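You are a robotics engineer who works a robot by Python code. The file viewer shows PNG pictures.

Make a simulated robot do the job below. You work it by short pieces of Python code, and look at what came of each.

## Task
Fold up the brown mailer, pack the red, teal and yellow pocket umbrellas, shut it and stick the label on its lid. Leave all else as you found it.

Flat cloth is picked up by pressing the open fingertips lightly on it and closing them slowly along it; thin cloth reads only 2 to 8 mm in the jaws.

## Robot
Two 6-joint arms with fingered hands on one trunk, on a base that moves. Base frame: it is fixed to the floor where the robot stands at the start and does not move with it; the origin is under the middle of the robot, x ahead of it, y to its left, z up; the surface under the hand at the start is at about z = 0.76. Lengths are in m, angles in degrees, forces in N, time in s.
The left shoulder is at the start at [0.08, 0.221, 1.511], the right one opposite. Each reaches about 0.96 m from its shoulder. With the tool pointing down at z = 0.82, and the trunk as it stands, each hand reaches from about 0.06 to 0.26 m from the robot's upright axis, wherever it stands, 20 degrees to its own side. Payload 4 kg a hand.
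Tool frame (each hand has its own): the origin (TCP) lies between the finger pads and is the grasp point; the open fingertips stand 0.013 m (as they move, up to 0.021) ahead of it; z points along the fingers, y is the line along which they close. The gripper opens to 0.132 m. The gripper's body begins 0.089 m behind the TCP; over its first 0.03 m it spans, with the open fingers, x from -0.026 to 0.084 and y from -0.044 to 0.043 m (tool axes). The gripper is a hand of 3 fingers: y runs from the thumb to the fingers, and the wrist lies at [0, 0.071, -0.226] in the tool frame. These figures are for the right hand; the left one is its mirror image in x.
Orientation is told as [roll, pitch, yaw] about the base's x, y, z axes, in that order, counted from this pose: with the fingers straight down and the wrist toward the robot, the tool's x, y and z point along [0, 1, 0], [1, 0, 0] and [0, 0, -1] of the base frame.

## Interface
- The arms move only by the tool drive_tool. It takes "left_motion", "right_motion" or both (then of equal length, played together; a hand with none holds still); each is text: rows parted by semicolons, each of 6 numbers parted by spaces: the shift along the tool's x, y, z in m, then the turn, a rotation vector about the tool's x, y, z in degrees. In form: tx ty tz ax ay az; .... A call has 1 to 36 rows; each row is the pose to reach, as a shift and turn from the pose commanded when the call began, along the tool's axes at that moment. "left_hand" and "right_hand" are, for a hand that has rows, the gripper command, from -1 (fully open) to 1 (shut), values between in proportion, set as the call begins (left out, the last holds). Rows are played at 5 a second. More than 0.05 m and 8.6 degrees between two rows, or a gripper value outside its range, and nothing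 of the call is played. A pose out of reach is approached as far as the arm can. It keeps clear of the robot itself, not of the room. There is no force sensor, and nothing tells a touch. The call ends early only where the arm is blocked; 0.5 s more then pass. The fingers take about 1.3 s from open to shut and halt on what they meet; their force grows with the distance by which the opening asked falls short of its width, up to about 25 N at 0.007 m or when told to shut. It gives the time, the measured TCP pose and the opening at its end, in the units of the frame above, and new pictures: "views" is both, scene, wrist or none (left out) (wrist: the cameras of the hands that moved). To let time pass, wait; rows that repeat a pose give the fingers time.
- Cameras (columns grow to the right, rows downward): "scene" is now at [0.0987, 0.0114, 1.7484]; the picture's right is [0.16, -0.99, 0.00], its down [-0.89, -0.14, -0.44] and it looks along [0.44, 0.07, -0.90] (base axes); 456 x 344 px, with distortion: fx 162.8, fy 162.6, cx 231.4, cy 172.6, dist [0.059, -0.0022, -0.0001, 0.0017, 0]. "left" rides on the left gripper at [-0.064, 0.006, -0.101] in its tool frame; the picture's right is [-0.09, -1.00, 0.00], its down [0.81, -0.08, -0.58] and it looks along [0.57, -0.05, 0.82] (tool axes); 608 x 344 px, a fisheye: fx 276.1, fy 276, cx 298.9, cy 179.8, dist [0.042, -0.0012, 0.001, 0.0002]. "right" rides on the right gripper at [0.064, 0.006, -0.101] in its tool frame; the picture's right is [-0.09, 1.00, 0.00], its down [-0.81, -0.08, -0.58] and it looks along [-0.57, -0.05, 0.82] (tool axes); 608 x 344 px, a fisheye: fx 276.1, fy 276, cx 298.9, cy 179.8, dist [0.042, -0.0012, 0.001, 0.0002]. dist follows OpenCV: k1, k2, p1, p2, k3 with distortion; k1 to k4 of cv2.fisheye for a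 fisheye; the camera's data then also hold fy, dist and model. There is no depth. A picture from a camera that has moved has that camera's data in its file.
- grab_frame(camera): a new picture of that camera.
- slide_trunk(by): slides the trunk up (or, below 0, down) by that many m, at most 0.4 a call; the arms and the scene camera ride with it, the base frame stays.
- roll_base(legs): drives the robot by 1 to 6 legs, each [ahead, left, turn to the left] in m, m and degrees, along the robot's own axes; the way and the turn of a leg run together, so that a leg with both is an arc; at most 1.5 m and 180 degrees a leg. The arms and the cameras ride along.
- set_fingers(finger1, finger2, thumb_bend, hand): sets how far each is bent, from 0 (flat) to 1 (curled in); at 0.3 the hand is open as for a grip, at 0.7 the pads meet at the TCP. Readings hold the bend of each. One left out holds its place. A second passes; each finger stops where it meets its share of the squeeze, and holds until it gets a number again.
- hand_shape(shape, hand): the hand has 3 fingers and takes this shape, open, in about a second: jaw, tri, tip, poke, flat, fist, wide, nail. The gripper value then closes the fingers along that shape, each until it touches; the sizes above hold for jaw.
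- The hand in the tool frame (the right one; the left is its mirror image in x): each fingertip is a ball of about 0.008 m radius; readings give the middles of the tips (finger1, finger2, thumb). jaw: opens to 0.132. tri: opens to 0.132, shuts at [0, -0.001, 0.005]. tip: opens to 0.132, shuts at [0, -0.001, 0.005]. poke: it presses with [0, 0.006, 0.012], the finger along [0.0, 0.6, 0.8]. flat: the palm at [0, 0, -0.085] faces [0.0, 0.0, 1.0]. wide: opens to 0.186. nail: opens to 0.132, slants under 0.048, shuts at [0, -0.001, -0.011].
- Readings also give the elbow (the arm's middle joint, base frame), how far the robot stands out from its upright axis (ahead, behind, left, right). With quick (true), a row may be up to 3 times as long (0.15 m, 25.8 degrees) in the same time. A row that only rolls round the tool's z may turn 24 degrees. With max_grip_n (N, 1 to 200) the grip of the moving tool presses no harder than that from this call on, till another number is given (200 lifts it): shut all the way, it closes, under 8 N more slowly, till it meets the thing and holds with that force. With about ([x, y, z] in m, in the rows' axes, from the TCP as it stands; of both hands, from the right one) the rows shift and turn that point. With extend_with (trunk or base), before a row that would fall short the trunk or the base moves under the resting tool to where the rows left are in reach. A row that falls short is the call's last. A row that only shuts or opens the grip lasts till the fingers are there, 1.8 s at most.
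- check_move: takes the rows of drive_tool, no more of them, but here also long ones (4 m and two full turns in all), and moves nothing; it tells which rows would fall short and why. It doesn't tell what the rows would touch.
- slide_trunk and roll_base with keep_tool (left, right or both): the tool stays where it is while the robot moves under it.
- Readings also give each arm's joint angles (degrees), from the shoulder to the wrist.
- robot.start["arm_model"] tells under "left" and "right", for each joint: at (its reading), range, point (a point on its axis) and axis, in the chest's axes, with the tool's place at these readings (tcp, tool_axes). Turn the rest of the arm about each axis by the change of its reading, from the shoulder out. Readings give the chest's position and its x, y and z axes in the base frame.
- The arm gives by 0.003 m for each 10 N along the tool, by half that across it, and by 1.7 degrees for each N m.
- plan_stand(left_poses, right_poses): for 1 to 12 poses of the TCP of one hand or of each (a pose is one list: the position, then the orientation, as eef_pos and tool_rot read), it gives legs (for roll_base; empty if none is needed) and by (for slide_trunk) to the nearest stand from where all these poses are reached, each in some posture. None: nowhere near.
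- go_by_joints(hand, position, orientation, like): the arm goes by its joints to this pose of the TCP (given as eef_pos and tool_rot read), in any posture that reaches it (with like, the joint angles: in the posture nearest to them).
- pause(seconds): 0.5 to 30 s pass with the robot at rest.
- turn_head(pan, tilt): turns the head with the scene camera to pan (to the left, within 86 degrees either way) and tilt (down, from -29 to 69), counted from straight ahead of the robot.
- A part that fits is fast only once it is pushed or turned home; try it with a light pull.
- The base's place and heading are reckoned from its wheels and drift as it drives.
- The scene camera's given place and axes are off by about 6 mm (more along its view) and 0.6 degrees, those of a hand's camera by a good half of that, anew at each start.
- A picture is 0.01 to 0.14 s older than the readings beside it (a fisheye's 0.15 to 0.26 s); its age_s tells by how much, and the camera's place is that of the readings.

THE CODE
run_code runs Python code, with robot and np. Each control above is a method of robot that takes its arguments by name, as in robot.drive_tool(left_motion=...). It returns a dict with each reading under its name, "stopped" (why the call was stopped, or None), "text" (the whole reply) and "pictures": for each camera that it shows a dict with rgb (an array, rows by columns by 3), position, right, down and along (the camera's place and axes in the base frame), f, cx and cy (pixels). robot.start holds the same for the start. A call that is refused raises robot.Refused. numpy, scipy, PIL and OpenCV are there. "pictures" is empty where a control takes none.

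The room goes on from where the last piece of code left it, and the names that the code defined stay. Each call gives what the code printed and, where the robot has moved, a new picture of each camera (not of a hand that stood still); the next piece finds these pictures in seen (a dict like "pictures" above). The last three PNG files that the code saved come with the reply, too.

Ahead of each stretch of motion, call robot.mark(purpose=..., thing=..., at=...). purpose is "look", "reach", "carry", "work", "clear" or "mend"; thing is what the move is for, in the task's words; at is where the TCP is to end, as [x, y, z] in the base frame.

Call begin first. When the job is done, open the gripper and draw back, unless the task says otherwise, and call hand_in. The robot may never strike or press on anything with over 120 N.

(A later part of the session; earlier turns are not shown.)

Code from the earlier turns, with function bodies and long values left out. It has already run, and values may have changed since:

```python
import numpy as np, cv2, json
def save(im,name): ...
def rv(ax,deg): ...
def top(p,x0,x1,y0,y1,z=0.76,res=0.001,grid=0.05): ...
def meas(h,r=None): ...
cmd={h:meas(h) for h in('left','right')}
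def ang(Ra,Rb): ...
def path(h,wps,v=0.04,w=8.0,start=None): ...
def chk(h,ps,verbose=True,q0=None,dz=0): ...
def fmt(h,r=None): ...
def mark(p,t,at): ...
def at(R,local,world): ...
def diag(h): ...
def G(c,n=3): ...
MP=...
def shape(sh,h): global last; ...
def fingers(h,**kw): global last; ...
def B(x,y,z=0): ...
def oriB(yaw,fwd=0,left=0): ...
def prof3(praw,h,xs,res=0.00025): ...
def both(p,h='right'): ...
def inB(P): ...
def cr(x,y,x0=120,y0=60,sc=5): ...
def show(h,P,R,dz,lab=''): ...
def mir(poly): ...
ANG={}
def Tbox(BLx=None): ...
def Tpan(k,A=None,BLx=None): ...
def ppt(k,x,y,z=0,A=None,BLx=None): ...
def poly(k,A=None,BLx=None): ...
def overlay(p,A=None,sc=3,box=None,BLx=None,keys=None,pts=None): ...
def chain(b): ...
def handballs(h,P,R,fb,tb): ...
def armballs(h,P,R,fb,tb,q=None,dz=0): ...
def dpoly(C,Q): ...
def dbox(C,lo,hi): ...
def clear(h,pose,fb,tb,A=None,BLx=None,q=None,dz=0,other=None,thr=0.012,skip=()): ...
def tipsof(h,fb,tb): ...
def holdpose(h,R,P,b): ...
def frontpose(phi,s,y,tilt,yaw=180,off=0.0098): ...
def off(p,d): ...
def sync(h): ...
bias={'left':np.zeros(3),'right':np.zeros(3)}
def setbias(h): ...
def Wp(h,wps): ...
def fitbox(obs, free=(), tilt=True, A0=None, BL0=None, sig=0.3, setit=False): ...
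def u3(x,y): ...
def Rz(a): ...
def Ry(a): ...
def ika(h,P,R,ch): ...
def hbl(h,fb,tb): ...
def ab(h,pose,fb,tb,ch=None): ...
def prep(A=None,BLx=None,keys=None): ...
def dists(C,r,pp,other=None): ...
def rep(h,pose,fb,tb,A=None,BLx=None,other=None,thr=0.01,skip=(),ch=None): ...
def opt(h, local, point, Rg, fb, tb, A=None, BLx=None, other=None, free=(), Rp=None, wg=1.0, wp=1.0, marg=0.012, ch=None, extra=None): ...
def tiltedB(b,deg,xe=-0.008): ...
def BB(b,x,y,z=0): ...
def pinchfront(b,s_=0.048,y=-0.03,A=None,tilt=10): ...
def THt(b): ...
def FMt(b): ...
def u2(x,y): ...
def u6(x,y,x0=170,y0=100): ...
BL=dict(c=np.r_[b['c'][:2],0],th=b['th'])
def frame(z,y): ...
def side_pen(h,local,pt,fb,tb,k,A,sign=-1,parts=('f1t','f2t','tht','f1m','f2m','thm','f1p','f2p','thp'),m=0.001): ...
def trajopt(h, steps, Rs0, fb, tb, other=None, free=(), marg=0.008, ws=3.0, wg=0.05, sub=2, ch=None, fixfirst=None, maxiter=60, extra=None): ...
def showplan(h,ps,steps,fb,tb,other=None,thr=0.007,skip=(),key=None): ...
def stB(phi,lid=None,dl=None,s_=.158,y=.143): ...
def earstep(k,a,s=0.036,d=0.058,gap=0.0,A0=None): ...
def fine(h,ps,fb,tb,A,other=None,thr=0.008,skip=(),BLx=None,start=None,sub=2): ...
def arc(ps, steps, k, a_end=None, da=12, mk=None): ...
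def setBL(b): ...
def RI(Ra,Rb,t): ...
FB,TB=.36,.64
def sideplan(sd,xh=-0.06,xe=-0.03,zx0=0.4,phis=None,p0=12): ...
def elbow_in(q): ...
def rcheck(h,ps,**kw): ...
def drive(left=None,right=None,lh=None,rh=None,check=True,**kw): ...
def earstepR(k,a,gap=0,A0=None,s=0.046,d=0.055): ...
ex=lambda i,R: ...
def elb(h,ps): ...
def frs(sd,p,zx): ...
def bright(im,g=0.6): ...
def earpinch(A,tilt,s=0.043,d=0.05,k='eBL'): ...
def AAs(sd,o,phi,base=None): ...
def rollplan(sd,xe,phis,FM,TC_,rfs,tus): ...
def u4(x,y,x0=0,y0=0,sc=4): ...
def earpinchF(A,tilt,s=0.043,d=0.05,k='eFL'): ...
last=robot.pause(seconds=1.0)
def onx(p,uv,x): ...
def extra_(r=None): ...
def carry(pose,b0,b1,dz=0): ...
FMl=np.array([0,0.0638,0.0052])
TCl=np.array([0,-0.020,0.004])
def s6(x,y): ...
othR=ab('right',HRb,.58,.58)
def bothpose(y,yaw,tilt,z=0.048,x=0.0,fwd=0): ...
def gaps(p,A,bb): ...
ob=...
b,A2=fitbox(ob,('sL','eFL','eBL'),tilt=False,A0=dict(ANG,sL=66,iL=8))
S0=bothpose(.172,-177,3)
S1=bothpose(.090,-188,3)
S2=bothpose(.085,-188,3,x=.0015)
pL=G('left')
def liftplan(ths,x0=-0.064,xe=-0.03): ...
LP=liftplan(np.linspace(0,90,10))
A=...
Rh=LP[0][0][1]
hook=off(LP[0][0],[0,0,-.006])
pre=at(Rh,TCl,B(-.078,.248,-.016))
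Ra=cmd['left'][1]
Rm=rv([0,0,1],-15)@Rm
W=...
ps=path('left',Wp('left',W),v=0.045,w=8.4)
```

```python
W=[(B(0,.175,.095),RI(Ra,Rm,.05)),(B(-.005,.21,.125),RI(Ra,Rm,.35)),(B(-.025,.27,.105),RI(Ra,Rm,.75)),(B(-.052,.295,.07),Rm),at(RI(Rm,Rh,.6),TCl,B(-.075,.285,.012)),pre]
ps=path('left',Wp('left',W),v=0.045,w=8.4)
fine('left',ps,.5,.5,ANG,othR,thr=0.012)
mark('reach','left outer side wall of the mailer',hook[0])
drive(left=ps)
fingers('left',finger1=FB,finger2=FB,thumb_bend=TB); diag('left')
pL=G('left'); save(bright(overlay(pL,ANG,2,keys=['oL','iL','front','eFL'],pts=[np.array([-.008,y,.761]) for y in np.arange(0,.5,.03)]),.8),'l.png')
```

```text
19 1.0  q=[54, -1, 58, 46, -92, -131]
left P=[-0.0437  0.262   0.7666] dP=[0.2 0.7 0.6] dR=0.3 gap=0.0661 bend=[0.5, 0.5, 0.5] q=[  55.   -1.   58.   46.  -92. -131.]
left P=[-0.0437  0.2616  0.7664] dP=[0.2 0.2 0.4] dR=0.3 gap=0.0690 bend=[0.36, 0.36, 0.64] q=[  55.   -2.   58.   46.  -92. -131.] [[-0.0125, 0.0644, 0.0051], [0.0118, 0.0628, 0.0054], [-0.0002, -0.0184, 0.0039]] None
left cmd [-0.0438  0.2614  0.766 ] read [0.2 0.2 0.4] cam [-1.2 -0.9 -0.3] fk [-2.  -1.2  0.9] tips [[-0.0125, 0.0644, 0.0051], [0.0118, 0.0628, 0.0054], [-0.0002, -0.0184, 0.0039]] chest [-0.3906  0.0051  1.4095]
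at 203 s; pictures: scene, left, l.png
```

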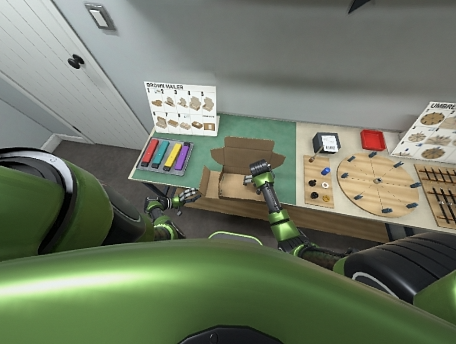

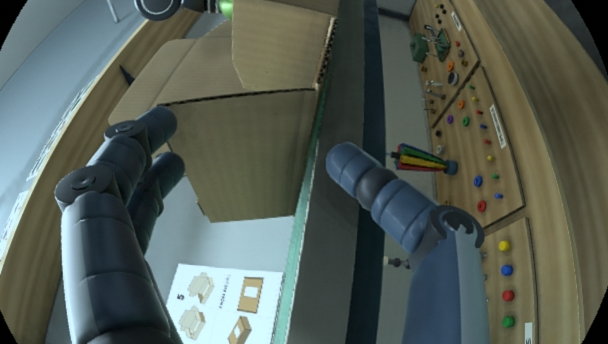

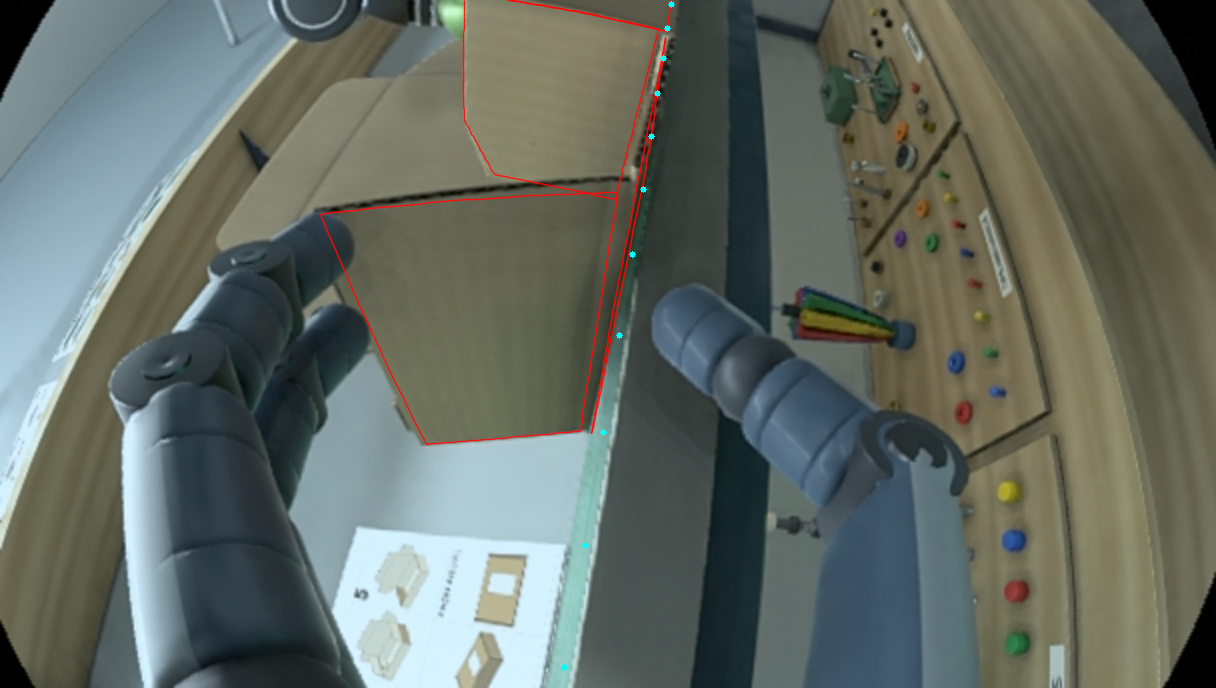

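```python
bias['left']=np.array([-.0008,0,0])
def liftplan(ths,x0=-0.064,xe=-0.03):
    out=[]
    for th in ths:
        t=th/90; pitch=np.interp(th,[0,30,60,90],[-8,6,28,58]); rt=0.063-0.007*t; xx=x0+(xe-x0)*np.clip((th-22)/60,0,1)
        A=dict(ANG,oL=th); T=ppt('oL',xx,0.131+rt,-0.0100,A); p=at(frs('L',pitch,np.interp(th,[0,45,90],[.45,.18,.12])),TCl,T)
        F=p[0]+p[1]@FMl; best=min((abs((np.linalg.inv(Tpan('iL',dict(A,sL=f-8,iL=8)))@np.r_[F,1])[2]+0.0095),f) for f in range(60,140))
        A.update(sL=best[1]-8,iL=8); tt=np.clip((th-40)/50,0,1); A['eFL']=A['eBL']=83+7*tt; out.append((p,A))
    return out
LP=liftplan(np.linspace(0,90,11)); hook=off(LP[0][0],[0,0,-.006])
ps=path('left',Wp('left',[hook]+[s_[0] for s_ in LP[1:6]]),v=0.025); elb('left',[s_[0] for s_ in LP])
mark('work','raise the left side wall',LP[-1][0][0])
drive(left=ps); diag('left')
A=LP[5][1]
pR=G('right');pL=G('left')
save(bright(overlay(pL,A,2,keys=['oL','sL','iL','front','eFL']),.8),'l.png');save(bright(overlay(pR,A,3,box=(380,0,608,260),keys=['oL','iL','eFL','eBL']),.7),'r.png')
```

```text
[(0.078, 0.222), (0.069, 0.213), (0.061, 0.206), (0.055, 0.203), (0.049, 0.201), (0.043, 0.201), (0.033, 0.2), (0.025, 0.203), (0.021, 0.21), (0.024, 0.218), (0.032, 0.225)]
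left P=[-0.0134  0.1874  0.8185] dP=[-0.   0.3  0.7] dR=0.2 gap=0.0677 bend=[0.36, 0.36, 0.65] q=[  30.  -12.   94.   32.  -91. -112.]
left cmd [-0.0134  0.187   0.8178] read [-0.   0.3  0.7] cam [-1.   0.4 -0.2] fk [-2.4 -0.7  1. ] tips [[-0.0122, 0.0654, 0.0048], [0.0126, 0.0643, 0.0051], [-0.0002, -0.017, 0.0039]] chest [-0.3906  0.0053  1.4094]
at 205 s; pictures: scene, left, l.png, r.png
```

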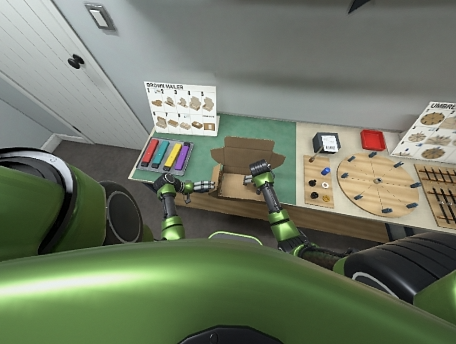

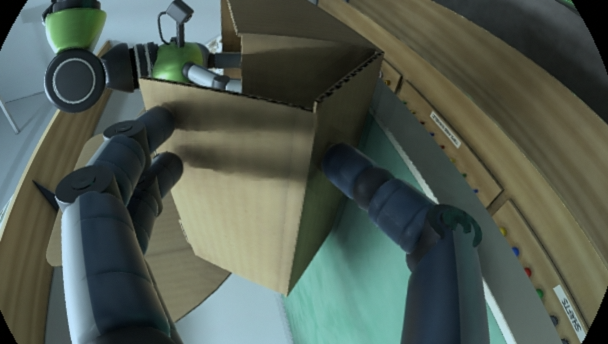

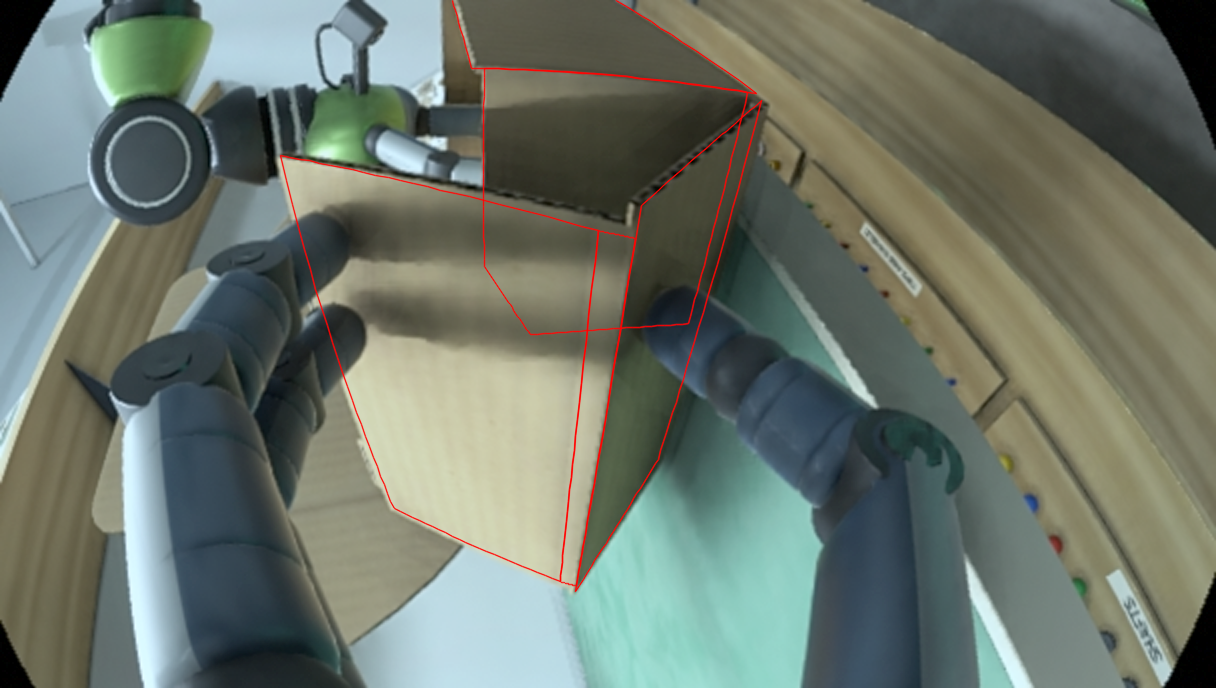

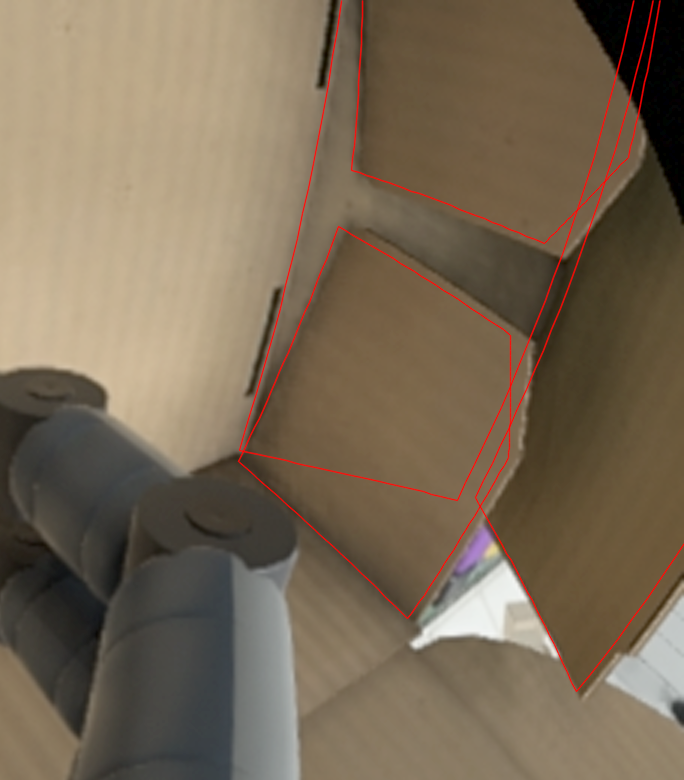

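```python
drive(left=path('left',Wp('left',[s_[0] for s_ in LP[6:8]]),v=0.025))
dev=meas('left')[0]-cmd['left'][0]; print(dev,last['left_fingertips']); A=LP[7][1]
if np.linalg.norm(dev)<0.0032 and last['left_fingertips'][2][1]>-0.0235:
    drive(left=path('left',Wp('left',[s_[0] for s_ in LP[8:]]),v=0.025)); A=LP[-1][1]
diag('left')
pR=G('right');pL=G('left')
save(bright(overlay(pL,A,2,keys=['oL','sL','iL','front','eFL']),.8),'l.png');save(bright(overlay(pR,A,3,box=(380,0,608,260),keys=['oL','iL','eFL','eBL']),.6),'r.png')
```

```text
left P=[-0.0013  0.1698  0.8284] dP=[ 0.9  1.  -0.5] dR=0.4 gap=0.0642 bend=[0.36, 0.36, 0.67] q=[  19.  -14.  105.   20.  -89. -100.]
[ 0.00091867  0.00097917 -0.00050645] [[-0.0113, 0.0639, 0.0059], [0.0126, 0.0643, 0.0051], [0.0001, -0.0141, 0.004]]
left P=[0.0115 0.1362 0.8334] dP=[1.3 0.  0.9] dR=0.4 gap=0.0806 bend=[0.36, 0.36, 0.59] q=[ -7. -13. 113.  -9. -96. -78.]
left cmd [0.0102 0.1361 0.8325] read [1.3 0.  0.9] cam [-0.  -0.9 -1.7] fk [-1.3 -0.7  1.1] tips [[-0.0113, 0.0639, 0.0059], [0.0126, 0.0643, 0.0051], [0.0002, -0.0308, 0.0059]] chest [-0.391   0.005   1.4098]
at 209 s; pictures: scene, left, l.png, r.png
```

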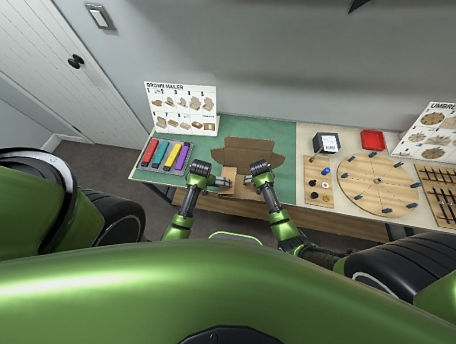

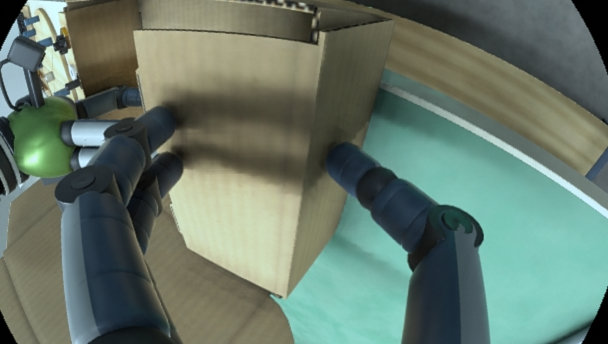

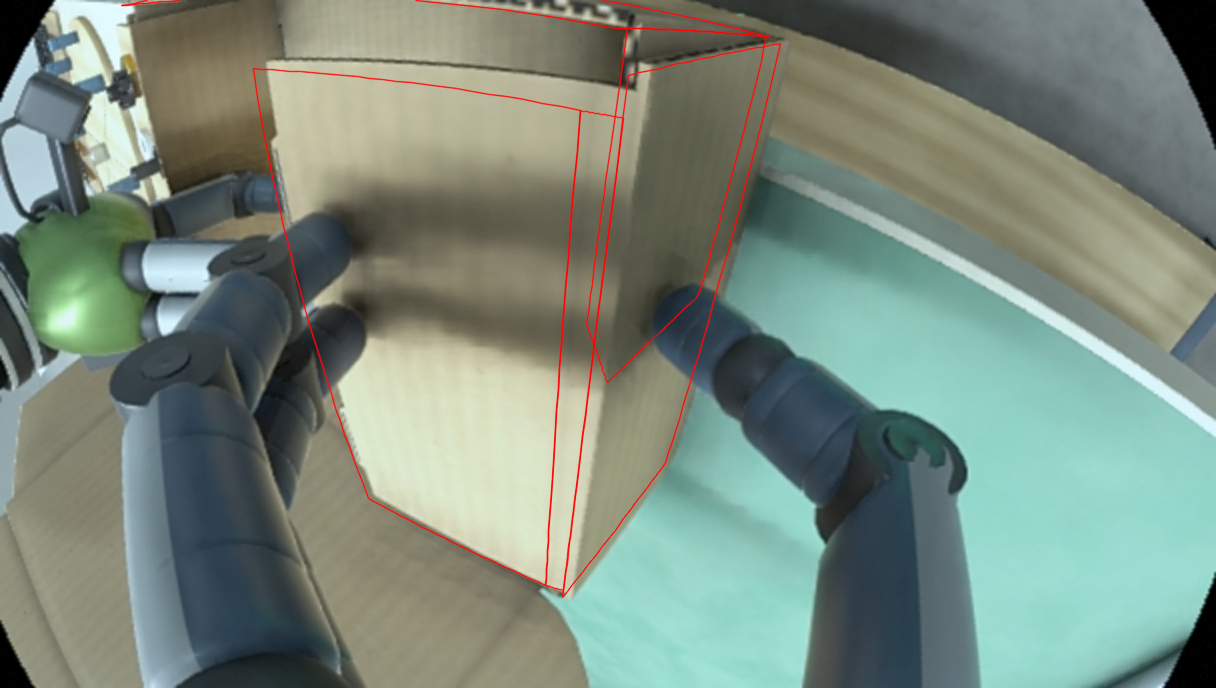

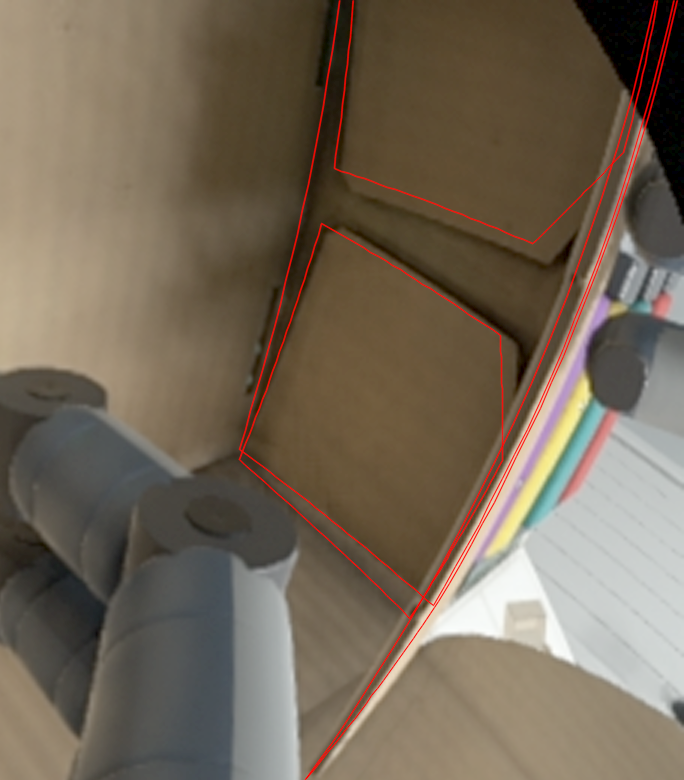

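```python
BL['c'][1]=0.013; ANG.update(front=85); bias['left']=np.array([0,-.0005,0])
phis=[90,99,108,117]
RPL=rollplan('L',-0.03,phis,FMl,TCl,[.058,.059,.061,.062],[-.0095]*4)
mark('work','roll the left inner wall over',RPL[-1][0][0])
drive(left=path('left',Wp('left',[s_[0] for s_ in RPL[:3]]),v=0.012)); A=RPL[2][1]
dev=meas('left')[0]-cmd['left'][0]; print(dev,last['left_fingertips'])
pR=G('right'); save(bright(overlay(pR,A,3,box=(380,0,608,260),keys=['oL','iL','eFL','eBL']),.6),'r.png')
pL=G('left'); save(bright(overlay(pL,A,2,keys=['oL','sL','iL','front','eFL']),.8),'l.png')
```

```text
left P=[0.0102 0.1338 0.8113] dP=[ 0.9 -2.4  2.8] dR=0.6 gap=0.0715 bend=[0.35, 0.36, 0.64] q=[-14. -12. 110. -17. -96. -73.]
[ 0.00091112 -0.00241561  0.00276364] [[-0.0122, 0.0665, 0.0032], [0.0126, 0.0643, 0.0051], [0.0003, -0.0191, 0.0039]]
at 211 s; pictures: scene, left, r.png, l.png
```

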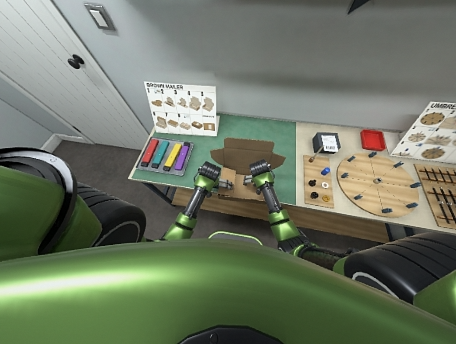

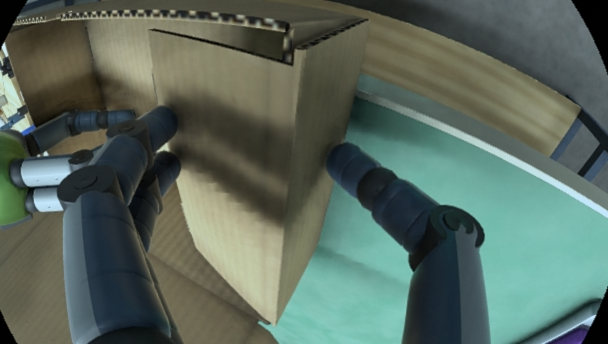

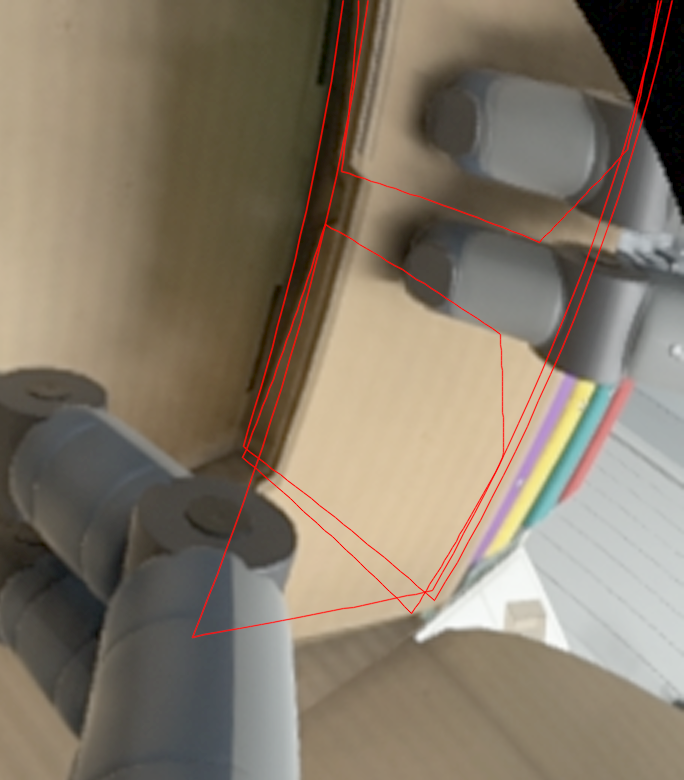

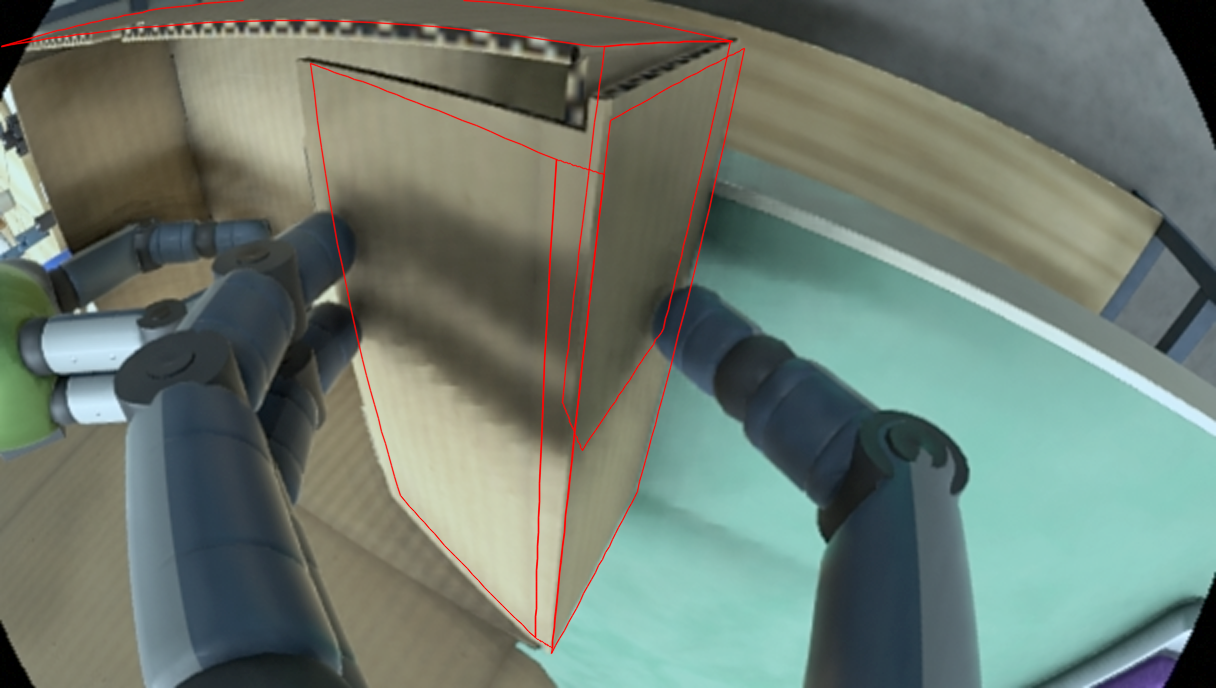

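```python
p=at(frs('L',70,0.12),FMl,B(-.03,.0635,.057)); print(inB(p[0]+p[1]@TCl))
drive(left=path('left',Wp('left',[p]),v=0.008))
fingers('left',finger1=.55,finger2=.55); diag('left')
A=dict(AAs('L',90,144))
pR=G('right'); save(bright(overlay(pR,A,3,box=(380,0,608,260),keys=['oL','iL']),.6),'r.png')
pL=G('left'); save(bright(overlay(pL,A,2,keys=['oL','sL','iL','front']),.8),'l.png')
```

```text
[-0.03014297  0.14265374  0.02945831]
left P=[0.0094 0.1365 0.8034] dP=[ 0.1 -0.7  0.9] dR=0.5 gap=0.0720 bend=[0.34, 0.36, 0.64] q=[-16. -12. 108. -21. -97. -71.]
left P=[0.0108 0.1343 0.8021] dP=[ 1.6 -2.9 -0.4] dR=0.1 gap=0.0524 bend=[0.46, 0.55, 0.64] q=[-16. -12. 108. -21. -97. -71.] [[-0.0123, 0.047, 0.0081], [0.0122, 0.0323, 0.0048], [0.0003, -0.0191, 0.0039]] None
left cmd [0.0093 0.1372 0.8025] read [ 1.6 -2.9 -0.4] cam [ 0.  -2.3 -1.9] fk [-0.2 -2.9  1.9] tips [[-0.0123, 0.047, 0.0081], [0.0122, 0.0323, 0.0048], [0.0003, -0.0191, 0.0039]] chest [-0.3898  0.0043  1.4109]
at 214 s; pictures: scene, left, r.png, l.png
```

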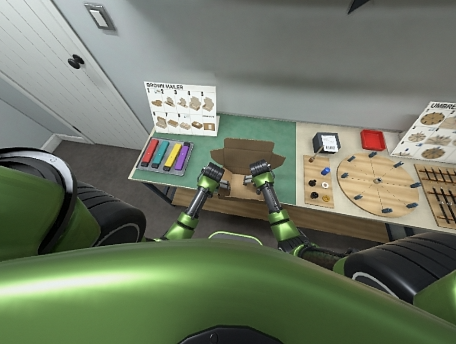

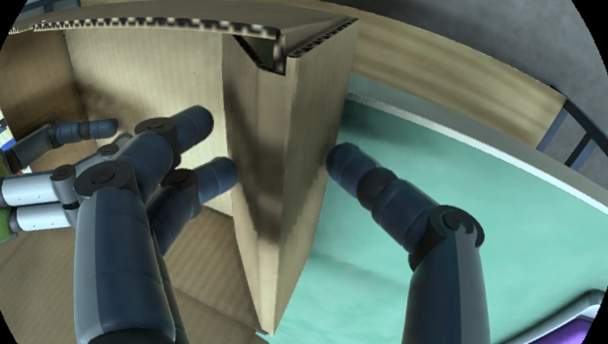

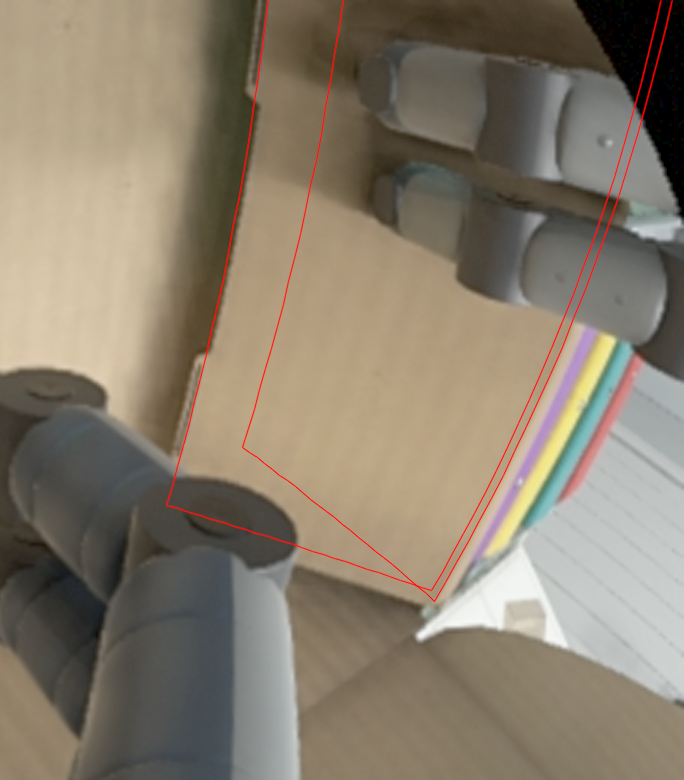

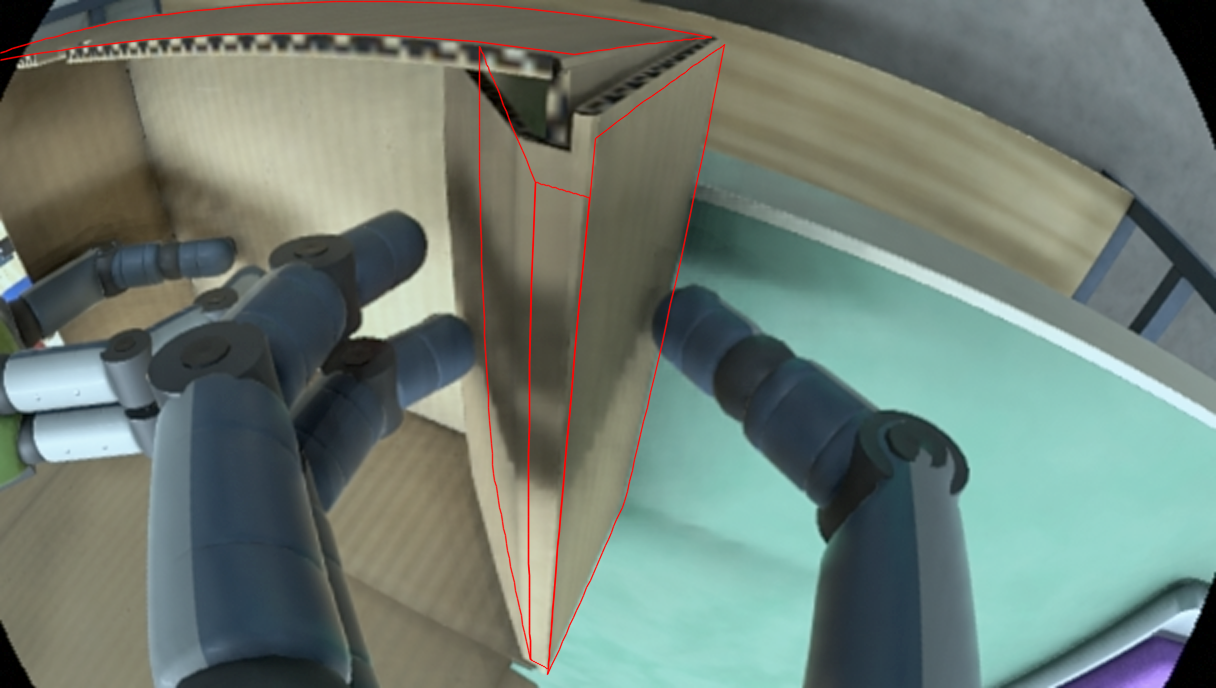

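```python
bias['left']=np.array([.0003,-.0012,0])
pB_=at(frs('L',87,0.25),TCl,B(-.028,.131+.0125,.022))
print(rep('left',pB_,.54,.66,AAs('L',90,155),None,othR,0.012), inB(pB_[0]))
ps=path('left',Wp('left',[pB_]),v=0.01,w=6); chk('left',ps)
mark('work','press the left inner wall out against the ears',pB_[0])
drive(left=ps); print(last['left_fingertips'])
d=rv([0,0,1],BL['th'])@np.array([0,0.003,0.0])
drive(left=[off(cmd['left'],d)]*5,lh=1.0); diag('left')
A=dict(AAs('L',90,180),sL=90,iL=90)
pR=G('right'); save(bright(overlay(pR,A,3,box=(380,0,608,260),keys=['oL','iL']),.6),'r.png')
pL=G('left'); save(bright(overlay(pL,A,2,keys=['oL','sL','iL','front']),.8),'l.png')
```

```text
eFL:tht=2 iL:f1t=1 iL:f2t=3 oL:tht=-1 q=[-30, -10, 103, -38, -101, -58] [-0.02897014  0.1237305   0.02692197]
left 4 rows; ik err 0.0000 min [ -30.  -11.  103.  -38. -101.  -68.] max [-19. -10. 107. -25. -97. -58.] end [ -30.  -10.  103.  -38. -101.  -58.] maxstep 4.0
left P=[0.0105 0.1363 0.7904] dP=[-0.1 -0.2  1. ] dR=0.3 gap=0.0519 bend=[0.46, 0.52, 0.64] q=[ -30.  -11.  103.  -38. -101.  -57.]
[[-0.0123, 0.047, 0.0081], [0.0123, 0.0381, 0.0058], [0.0003, -0.0191, 0.0039]]
left P=[0.0103 0.1398 0.7901] dP=[-0.2  0.3  0.7] dR=0.1 gap=0.0254 bend=[0.56, 0.57, 0.74] q=[ -29.  -11.  103.  -38. -101.  -58.]
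left cmd [0.0105 0.1395 0.7894] read [-0.2  0.3  0.7] cam [-0.3  0.8 -1.9] fk [-1.2  0.6  0.2] tips [[-0.012, 0.0314, 0.0043], [0.0112, 0.0301, 0.0043], [-0.0003, -0.0075, 0.0014]] chest [-0.3902  0.006   1.4096]
at 217 s; pictures: scene, left, r.png, l.png
```

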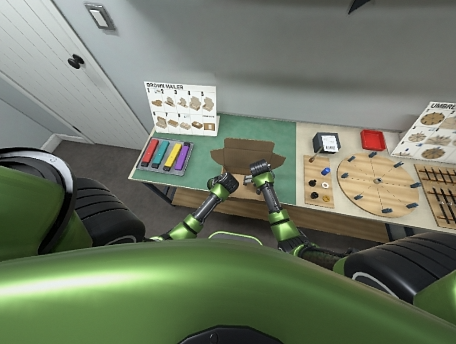

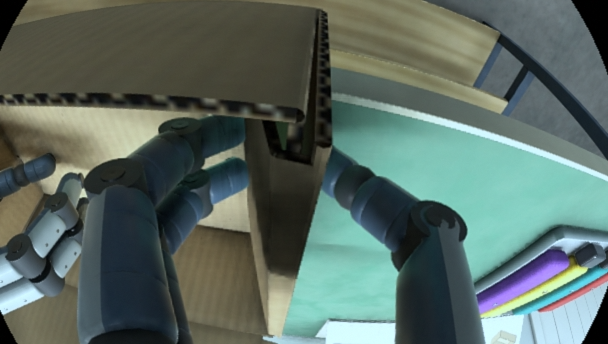

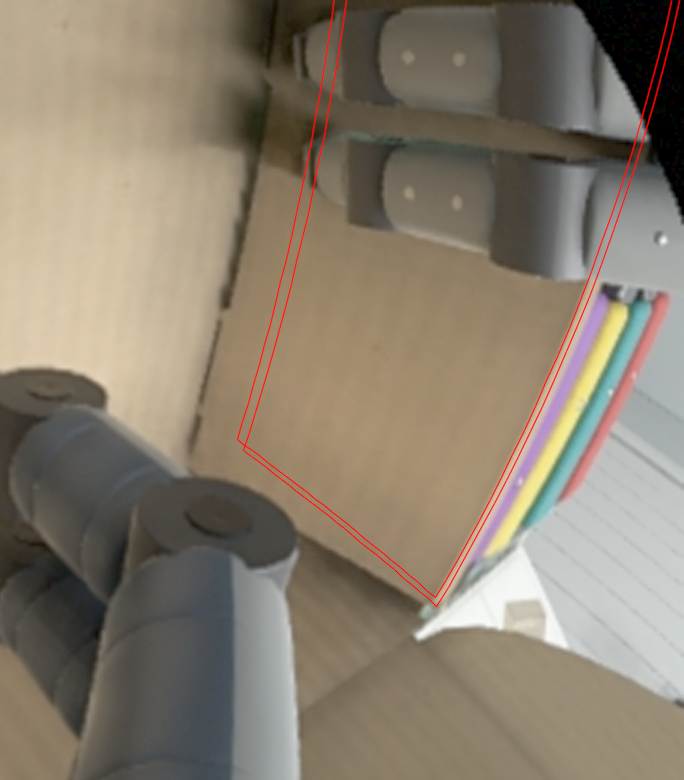

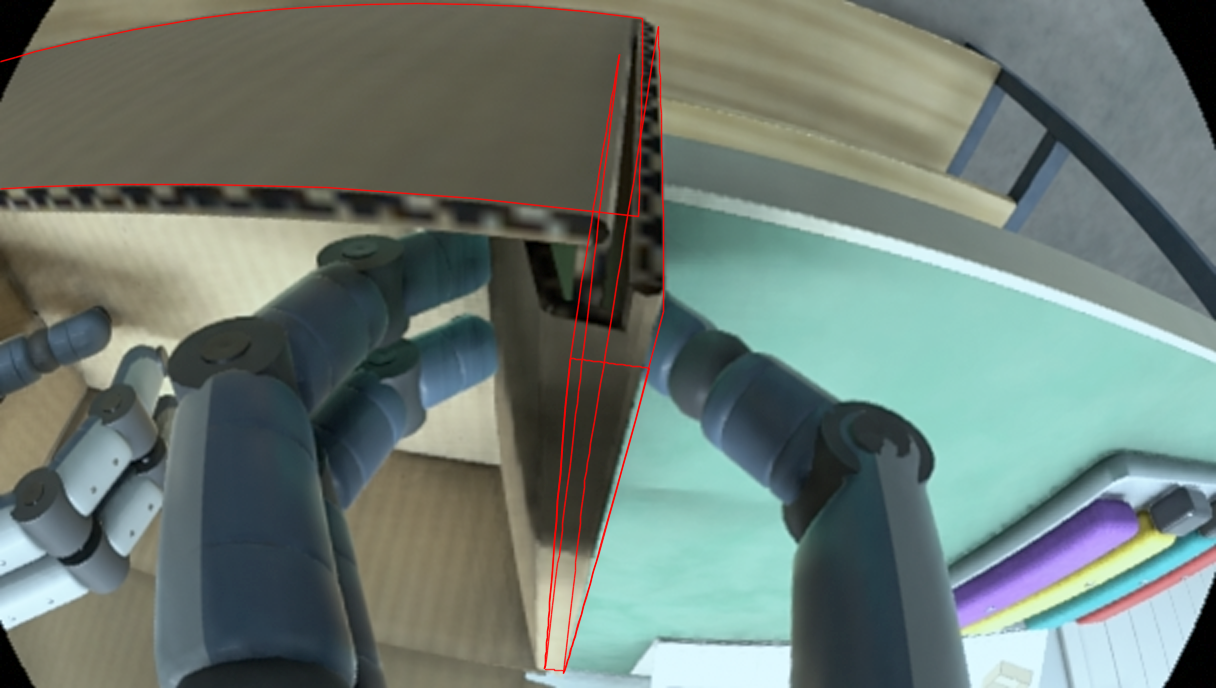

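```python
P0,Ra=cmd['left']; piv=np.array([0,0.0005,0.002]); Pv=P0+Ra@piv; ax=rv([0,0,1],BL['th'])@np.array([1.,0,0]); oy=rv([0,0,1],BL['th'])@np.array([0,1.,0])
ps=[at(rv(ax,-a)@Ra,piv,Pv+[0,0,-.001]+oy*0.004*a/15) for a in(3,6,9,12,15,15,15,15)]
drive(left=ps); diag('left')
pR=G('right'); save(bright(overlay(pR,A,3,box=(380,0,608,260),keys=['oL','iL']),.6),'r.png')
pL=G('left'); save(bright(overlay(pL,A,2,keys=['oL','sL','iL','front']),.8),'l.png')
```

```text
left P=[0.008  0.1448 0.7847] dP=[-2.3  0.9 -3.5] dR=0.2 gap=0.0185 bend=[0.6, 0.6, 0.75] q=[-18. -15. 108. -25. -90. -64.]
left cmd [0.0103 0.144  0.7882] read [-2.3  0.9 -3.5] cam [-0.5  0.4 -3.7] fk [-2.6  1.  -2.1] tips [[-0.012, 0.0254, 0.0044], [0.012, 0.0255, 0.0055], [-0.0002, -0.0017, 0.001]] chest [-0.39    0.006   1.4096]
at 220 s; pictures: scene, left, r.png, l.png
```

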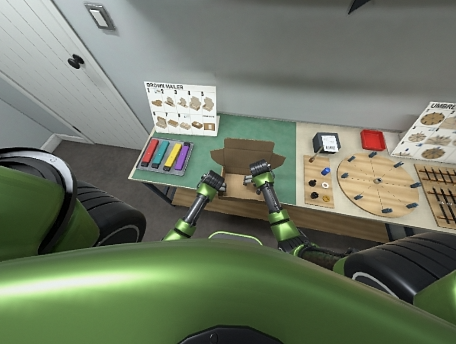

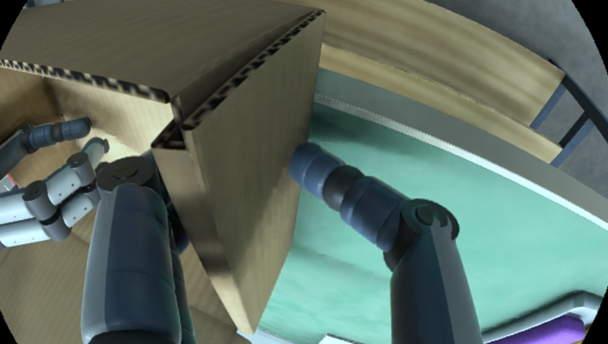

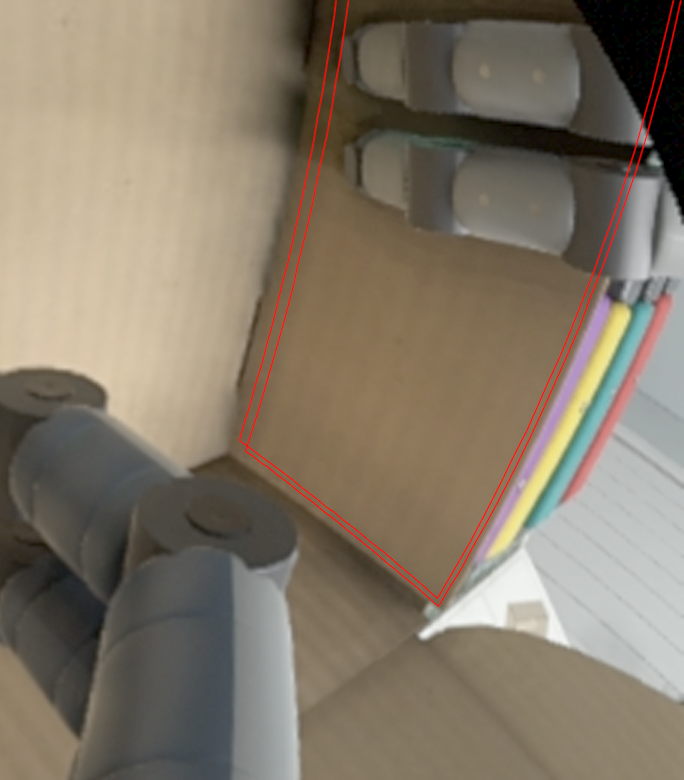

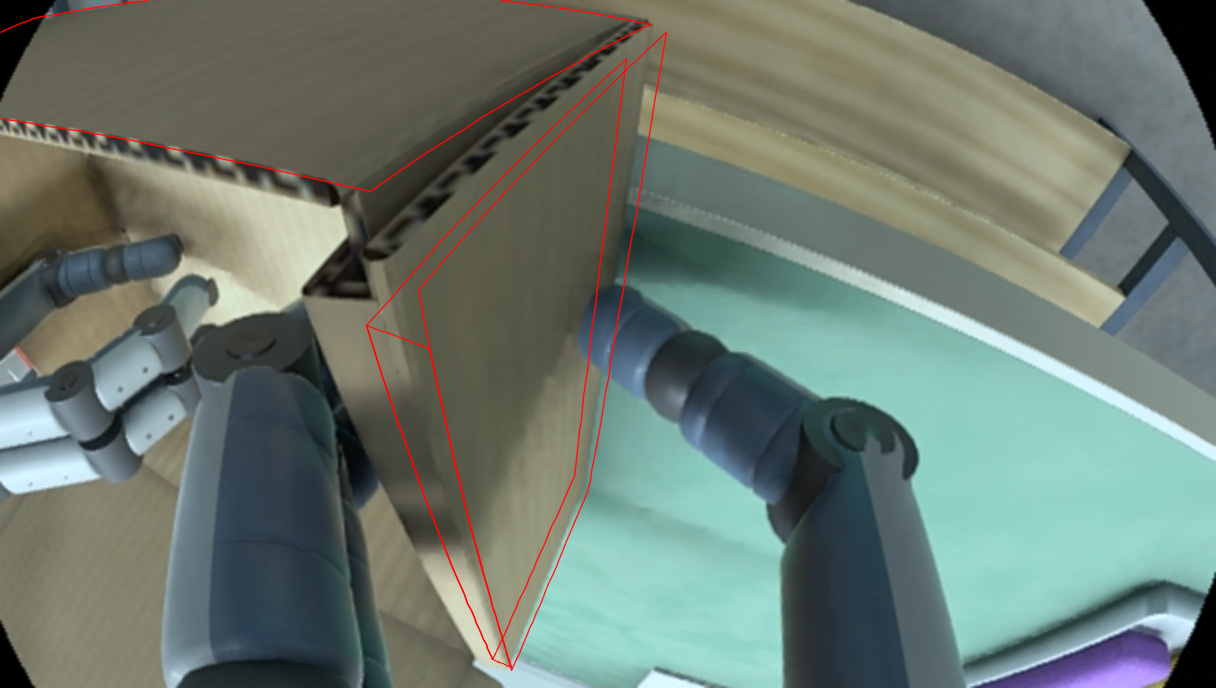

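```python
P0,Ra=cmd['left']; piv=np.array([0,0.012,0.003]); Pv=P0+Ra@piv; print(inB(Pv))
goal=B(inB(Pv)[0],.1278+.0012,inB(Pv)[2]-.005)
ps=[at(rv(ax,17*t)@Ra,piv,Pv+(goal-Pv)*t) for t in np.linspace(0,1,6)[1:]]
mark('work','press the left inner wall down so that its tabs click',ps[-1][0])
drive(left=ps+[ps[-1]]*2); diag('left'); extra_()
pR=G('right'); save(bright(overlay(pR,A,3,box=(380,0,608,260),keys=[]),.6) if 0 else bright(cv2.resize(pR['rgb'][0:260,380:608],None,fx=3,fy=3,interpolation=cv2.INTER_CUBIC),.6),'r.png')
pL=G('left'); save(bright(overlay(pL,A,2,keys=['oL','sL','iL','front']),.8),'l.png')
```

```text
[-0.02848806  0.12010502  0.02664155]
left P=[0.0104 0.1493 0.7871] dP=[ 0.4 -3.3  0.3] dR=0.5 gap=0.0113 bend=[0.62, 0.62, 0.7] q=[ -29.  -11.  103.  -40. -100.  -59.]
left cmd [0.0099 0.1526 0.7868] read [ 0.4 -3.3  0.3] cam [-0.6 -4.9  0.3] fk [-0.7 -3.8  3. ] tips [[-0.0121, 0.0221, 0.0029], [0.012, 0.022, 0.0034], [0.0001, 0.0017, 0.0024]] chest [-0.3903  0.004   1.4107]
{'stopped': None, 'time': 221.1}
at 221 s; pictures: scene, left, r.png, l.png
```

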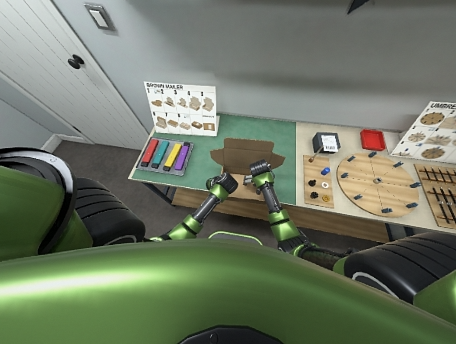

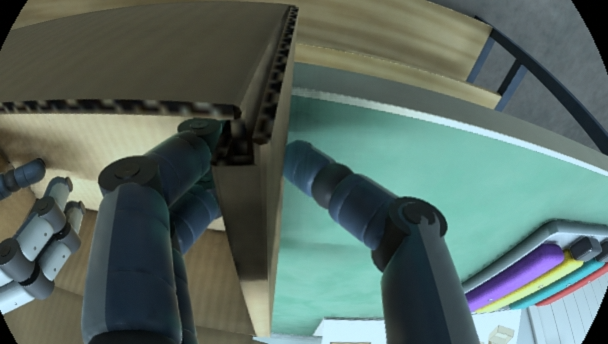

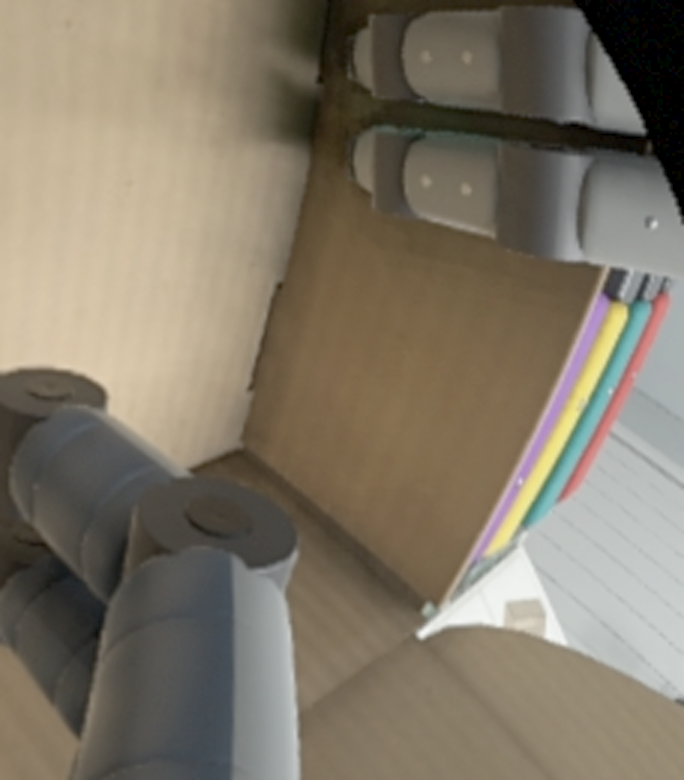

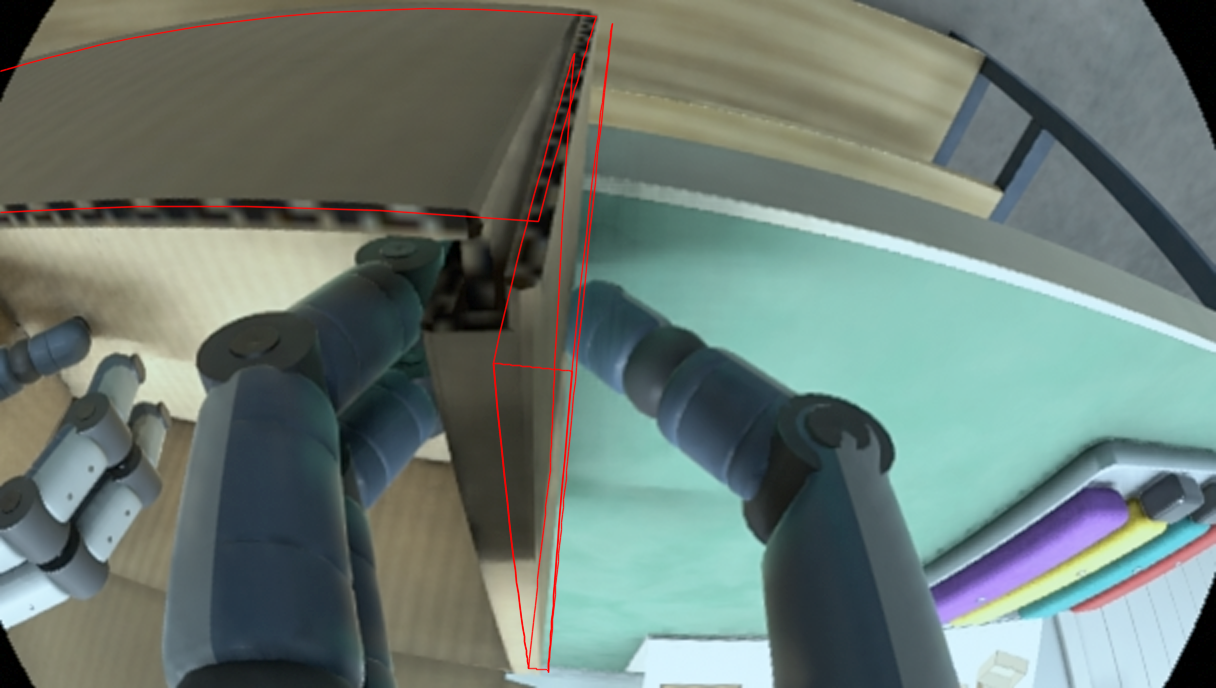

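```python
ANG.update(oL=90,sL=90,iL=90,eFL=90,eBL=90,front=85,back=86)
pS=G('scene',6)
save(top(pS,0.0,0.42,0.3,0.72,z=0.79,res=0.0005),'t.png')
save(cv2.resize(pL['rgb'][200:344,440:608],None,fx=5,fy=5,interpolation=cv2.INTER_CUBIC),'l.png')
save(cv2.resize(pS['rgb'][130:185,132:205],None,fx=12,fy=12,interpolation=cv2.INTER_CUBIC),'s.png')
```

```text
at 221 s; pictures: t.png, l.png, s.png
```

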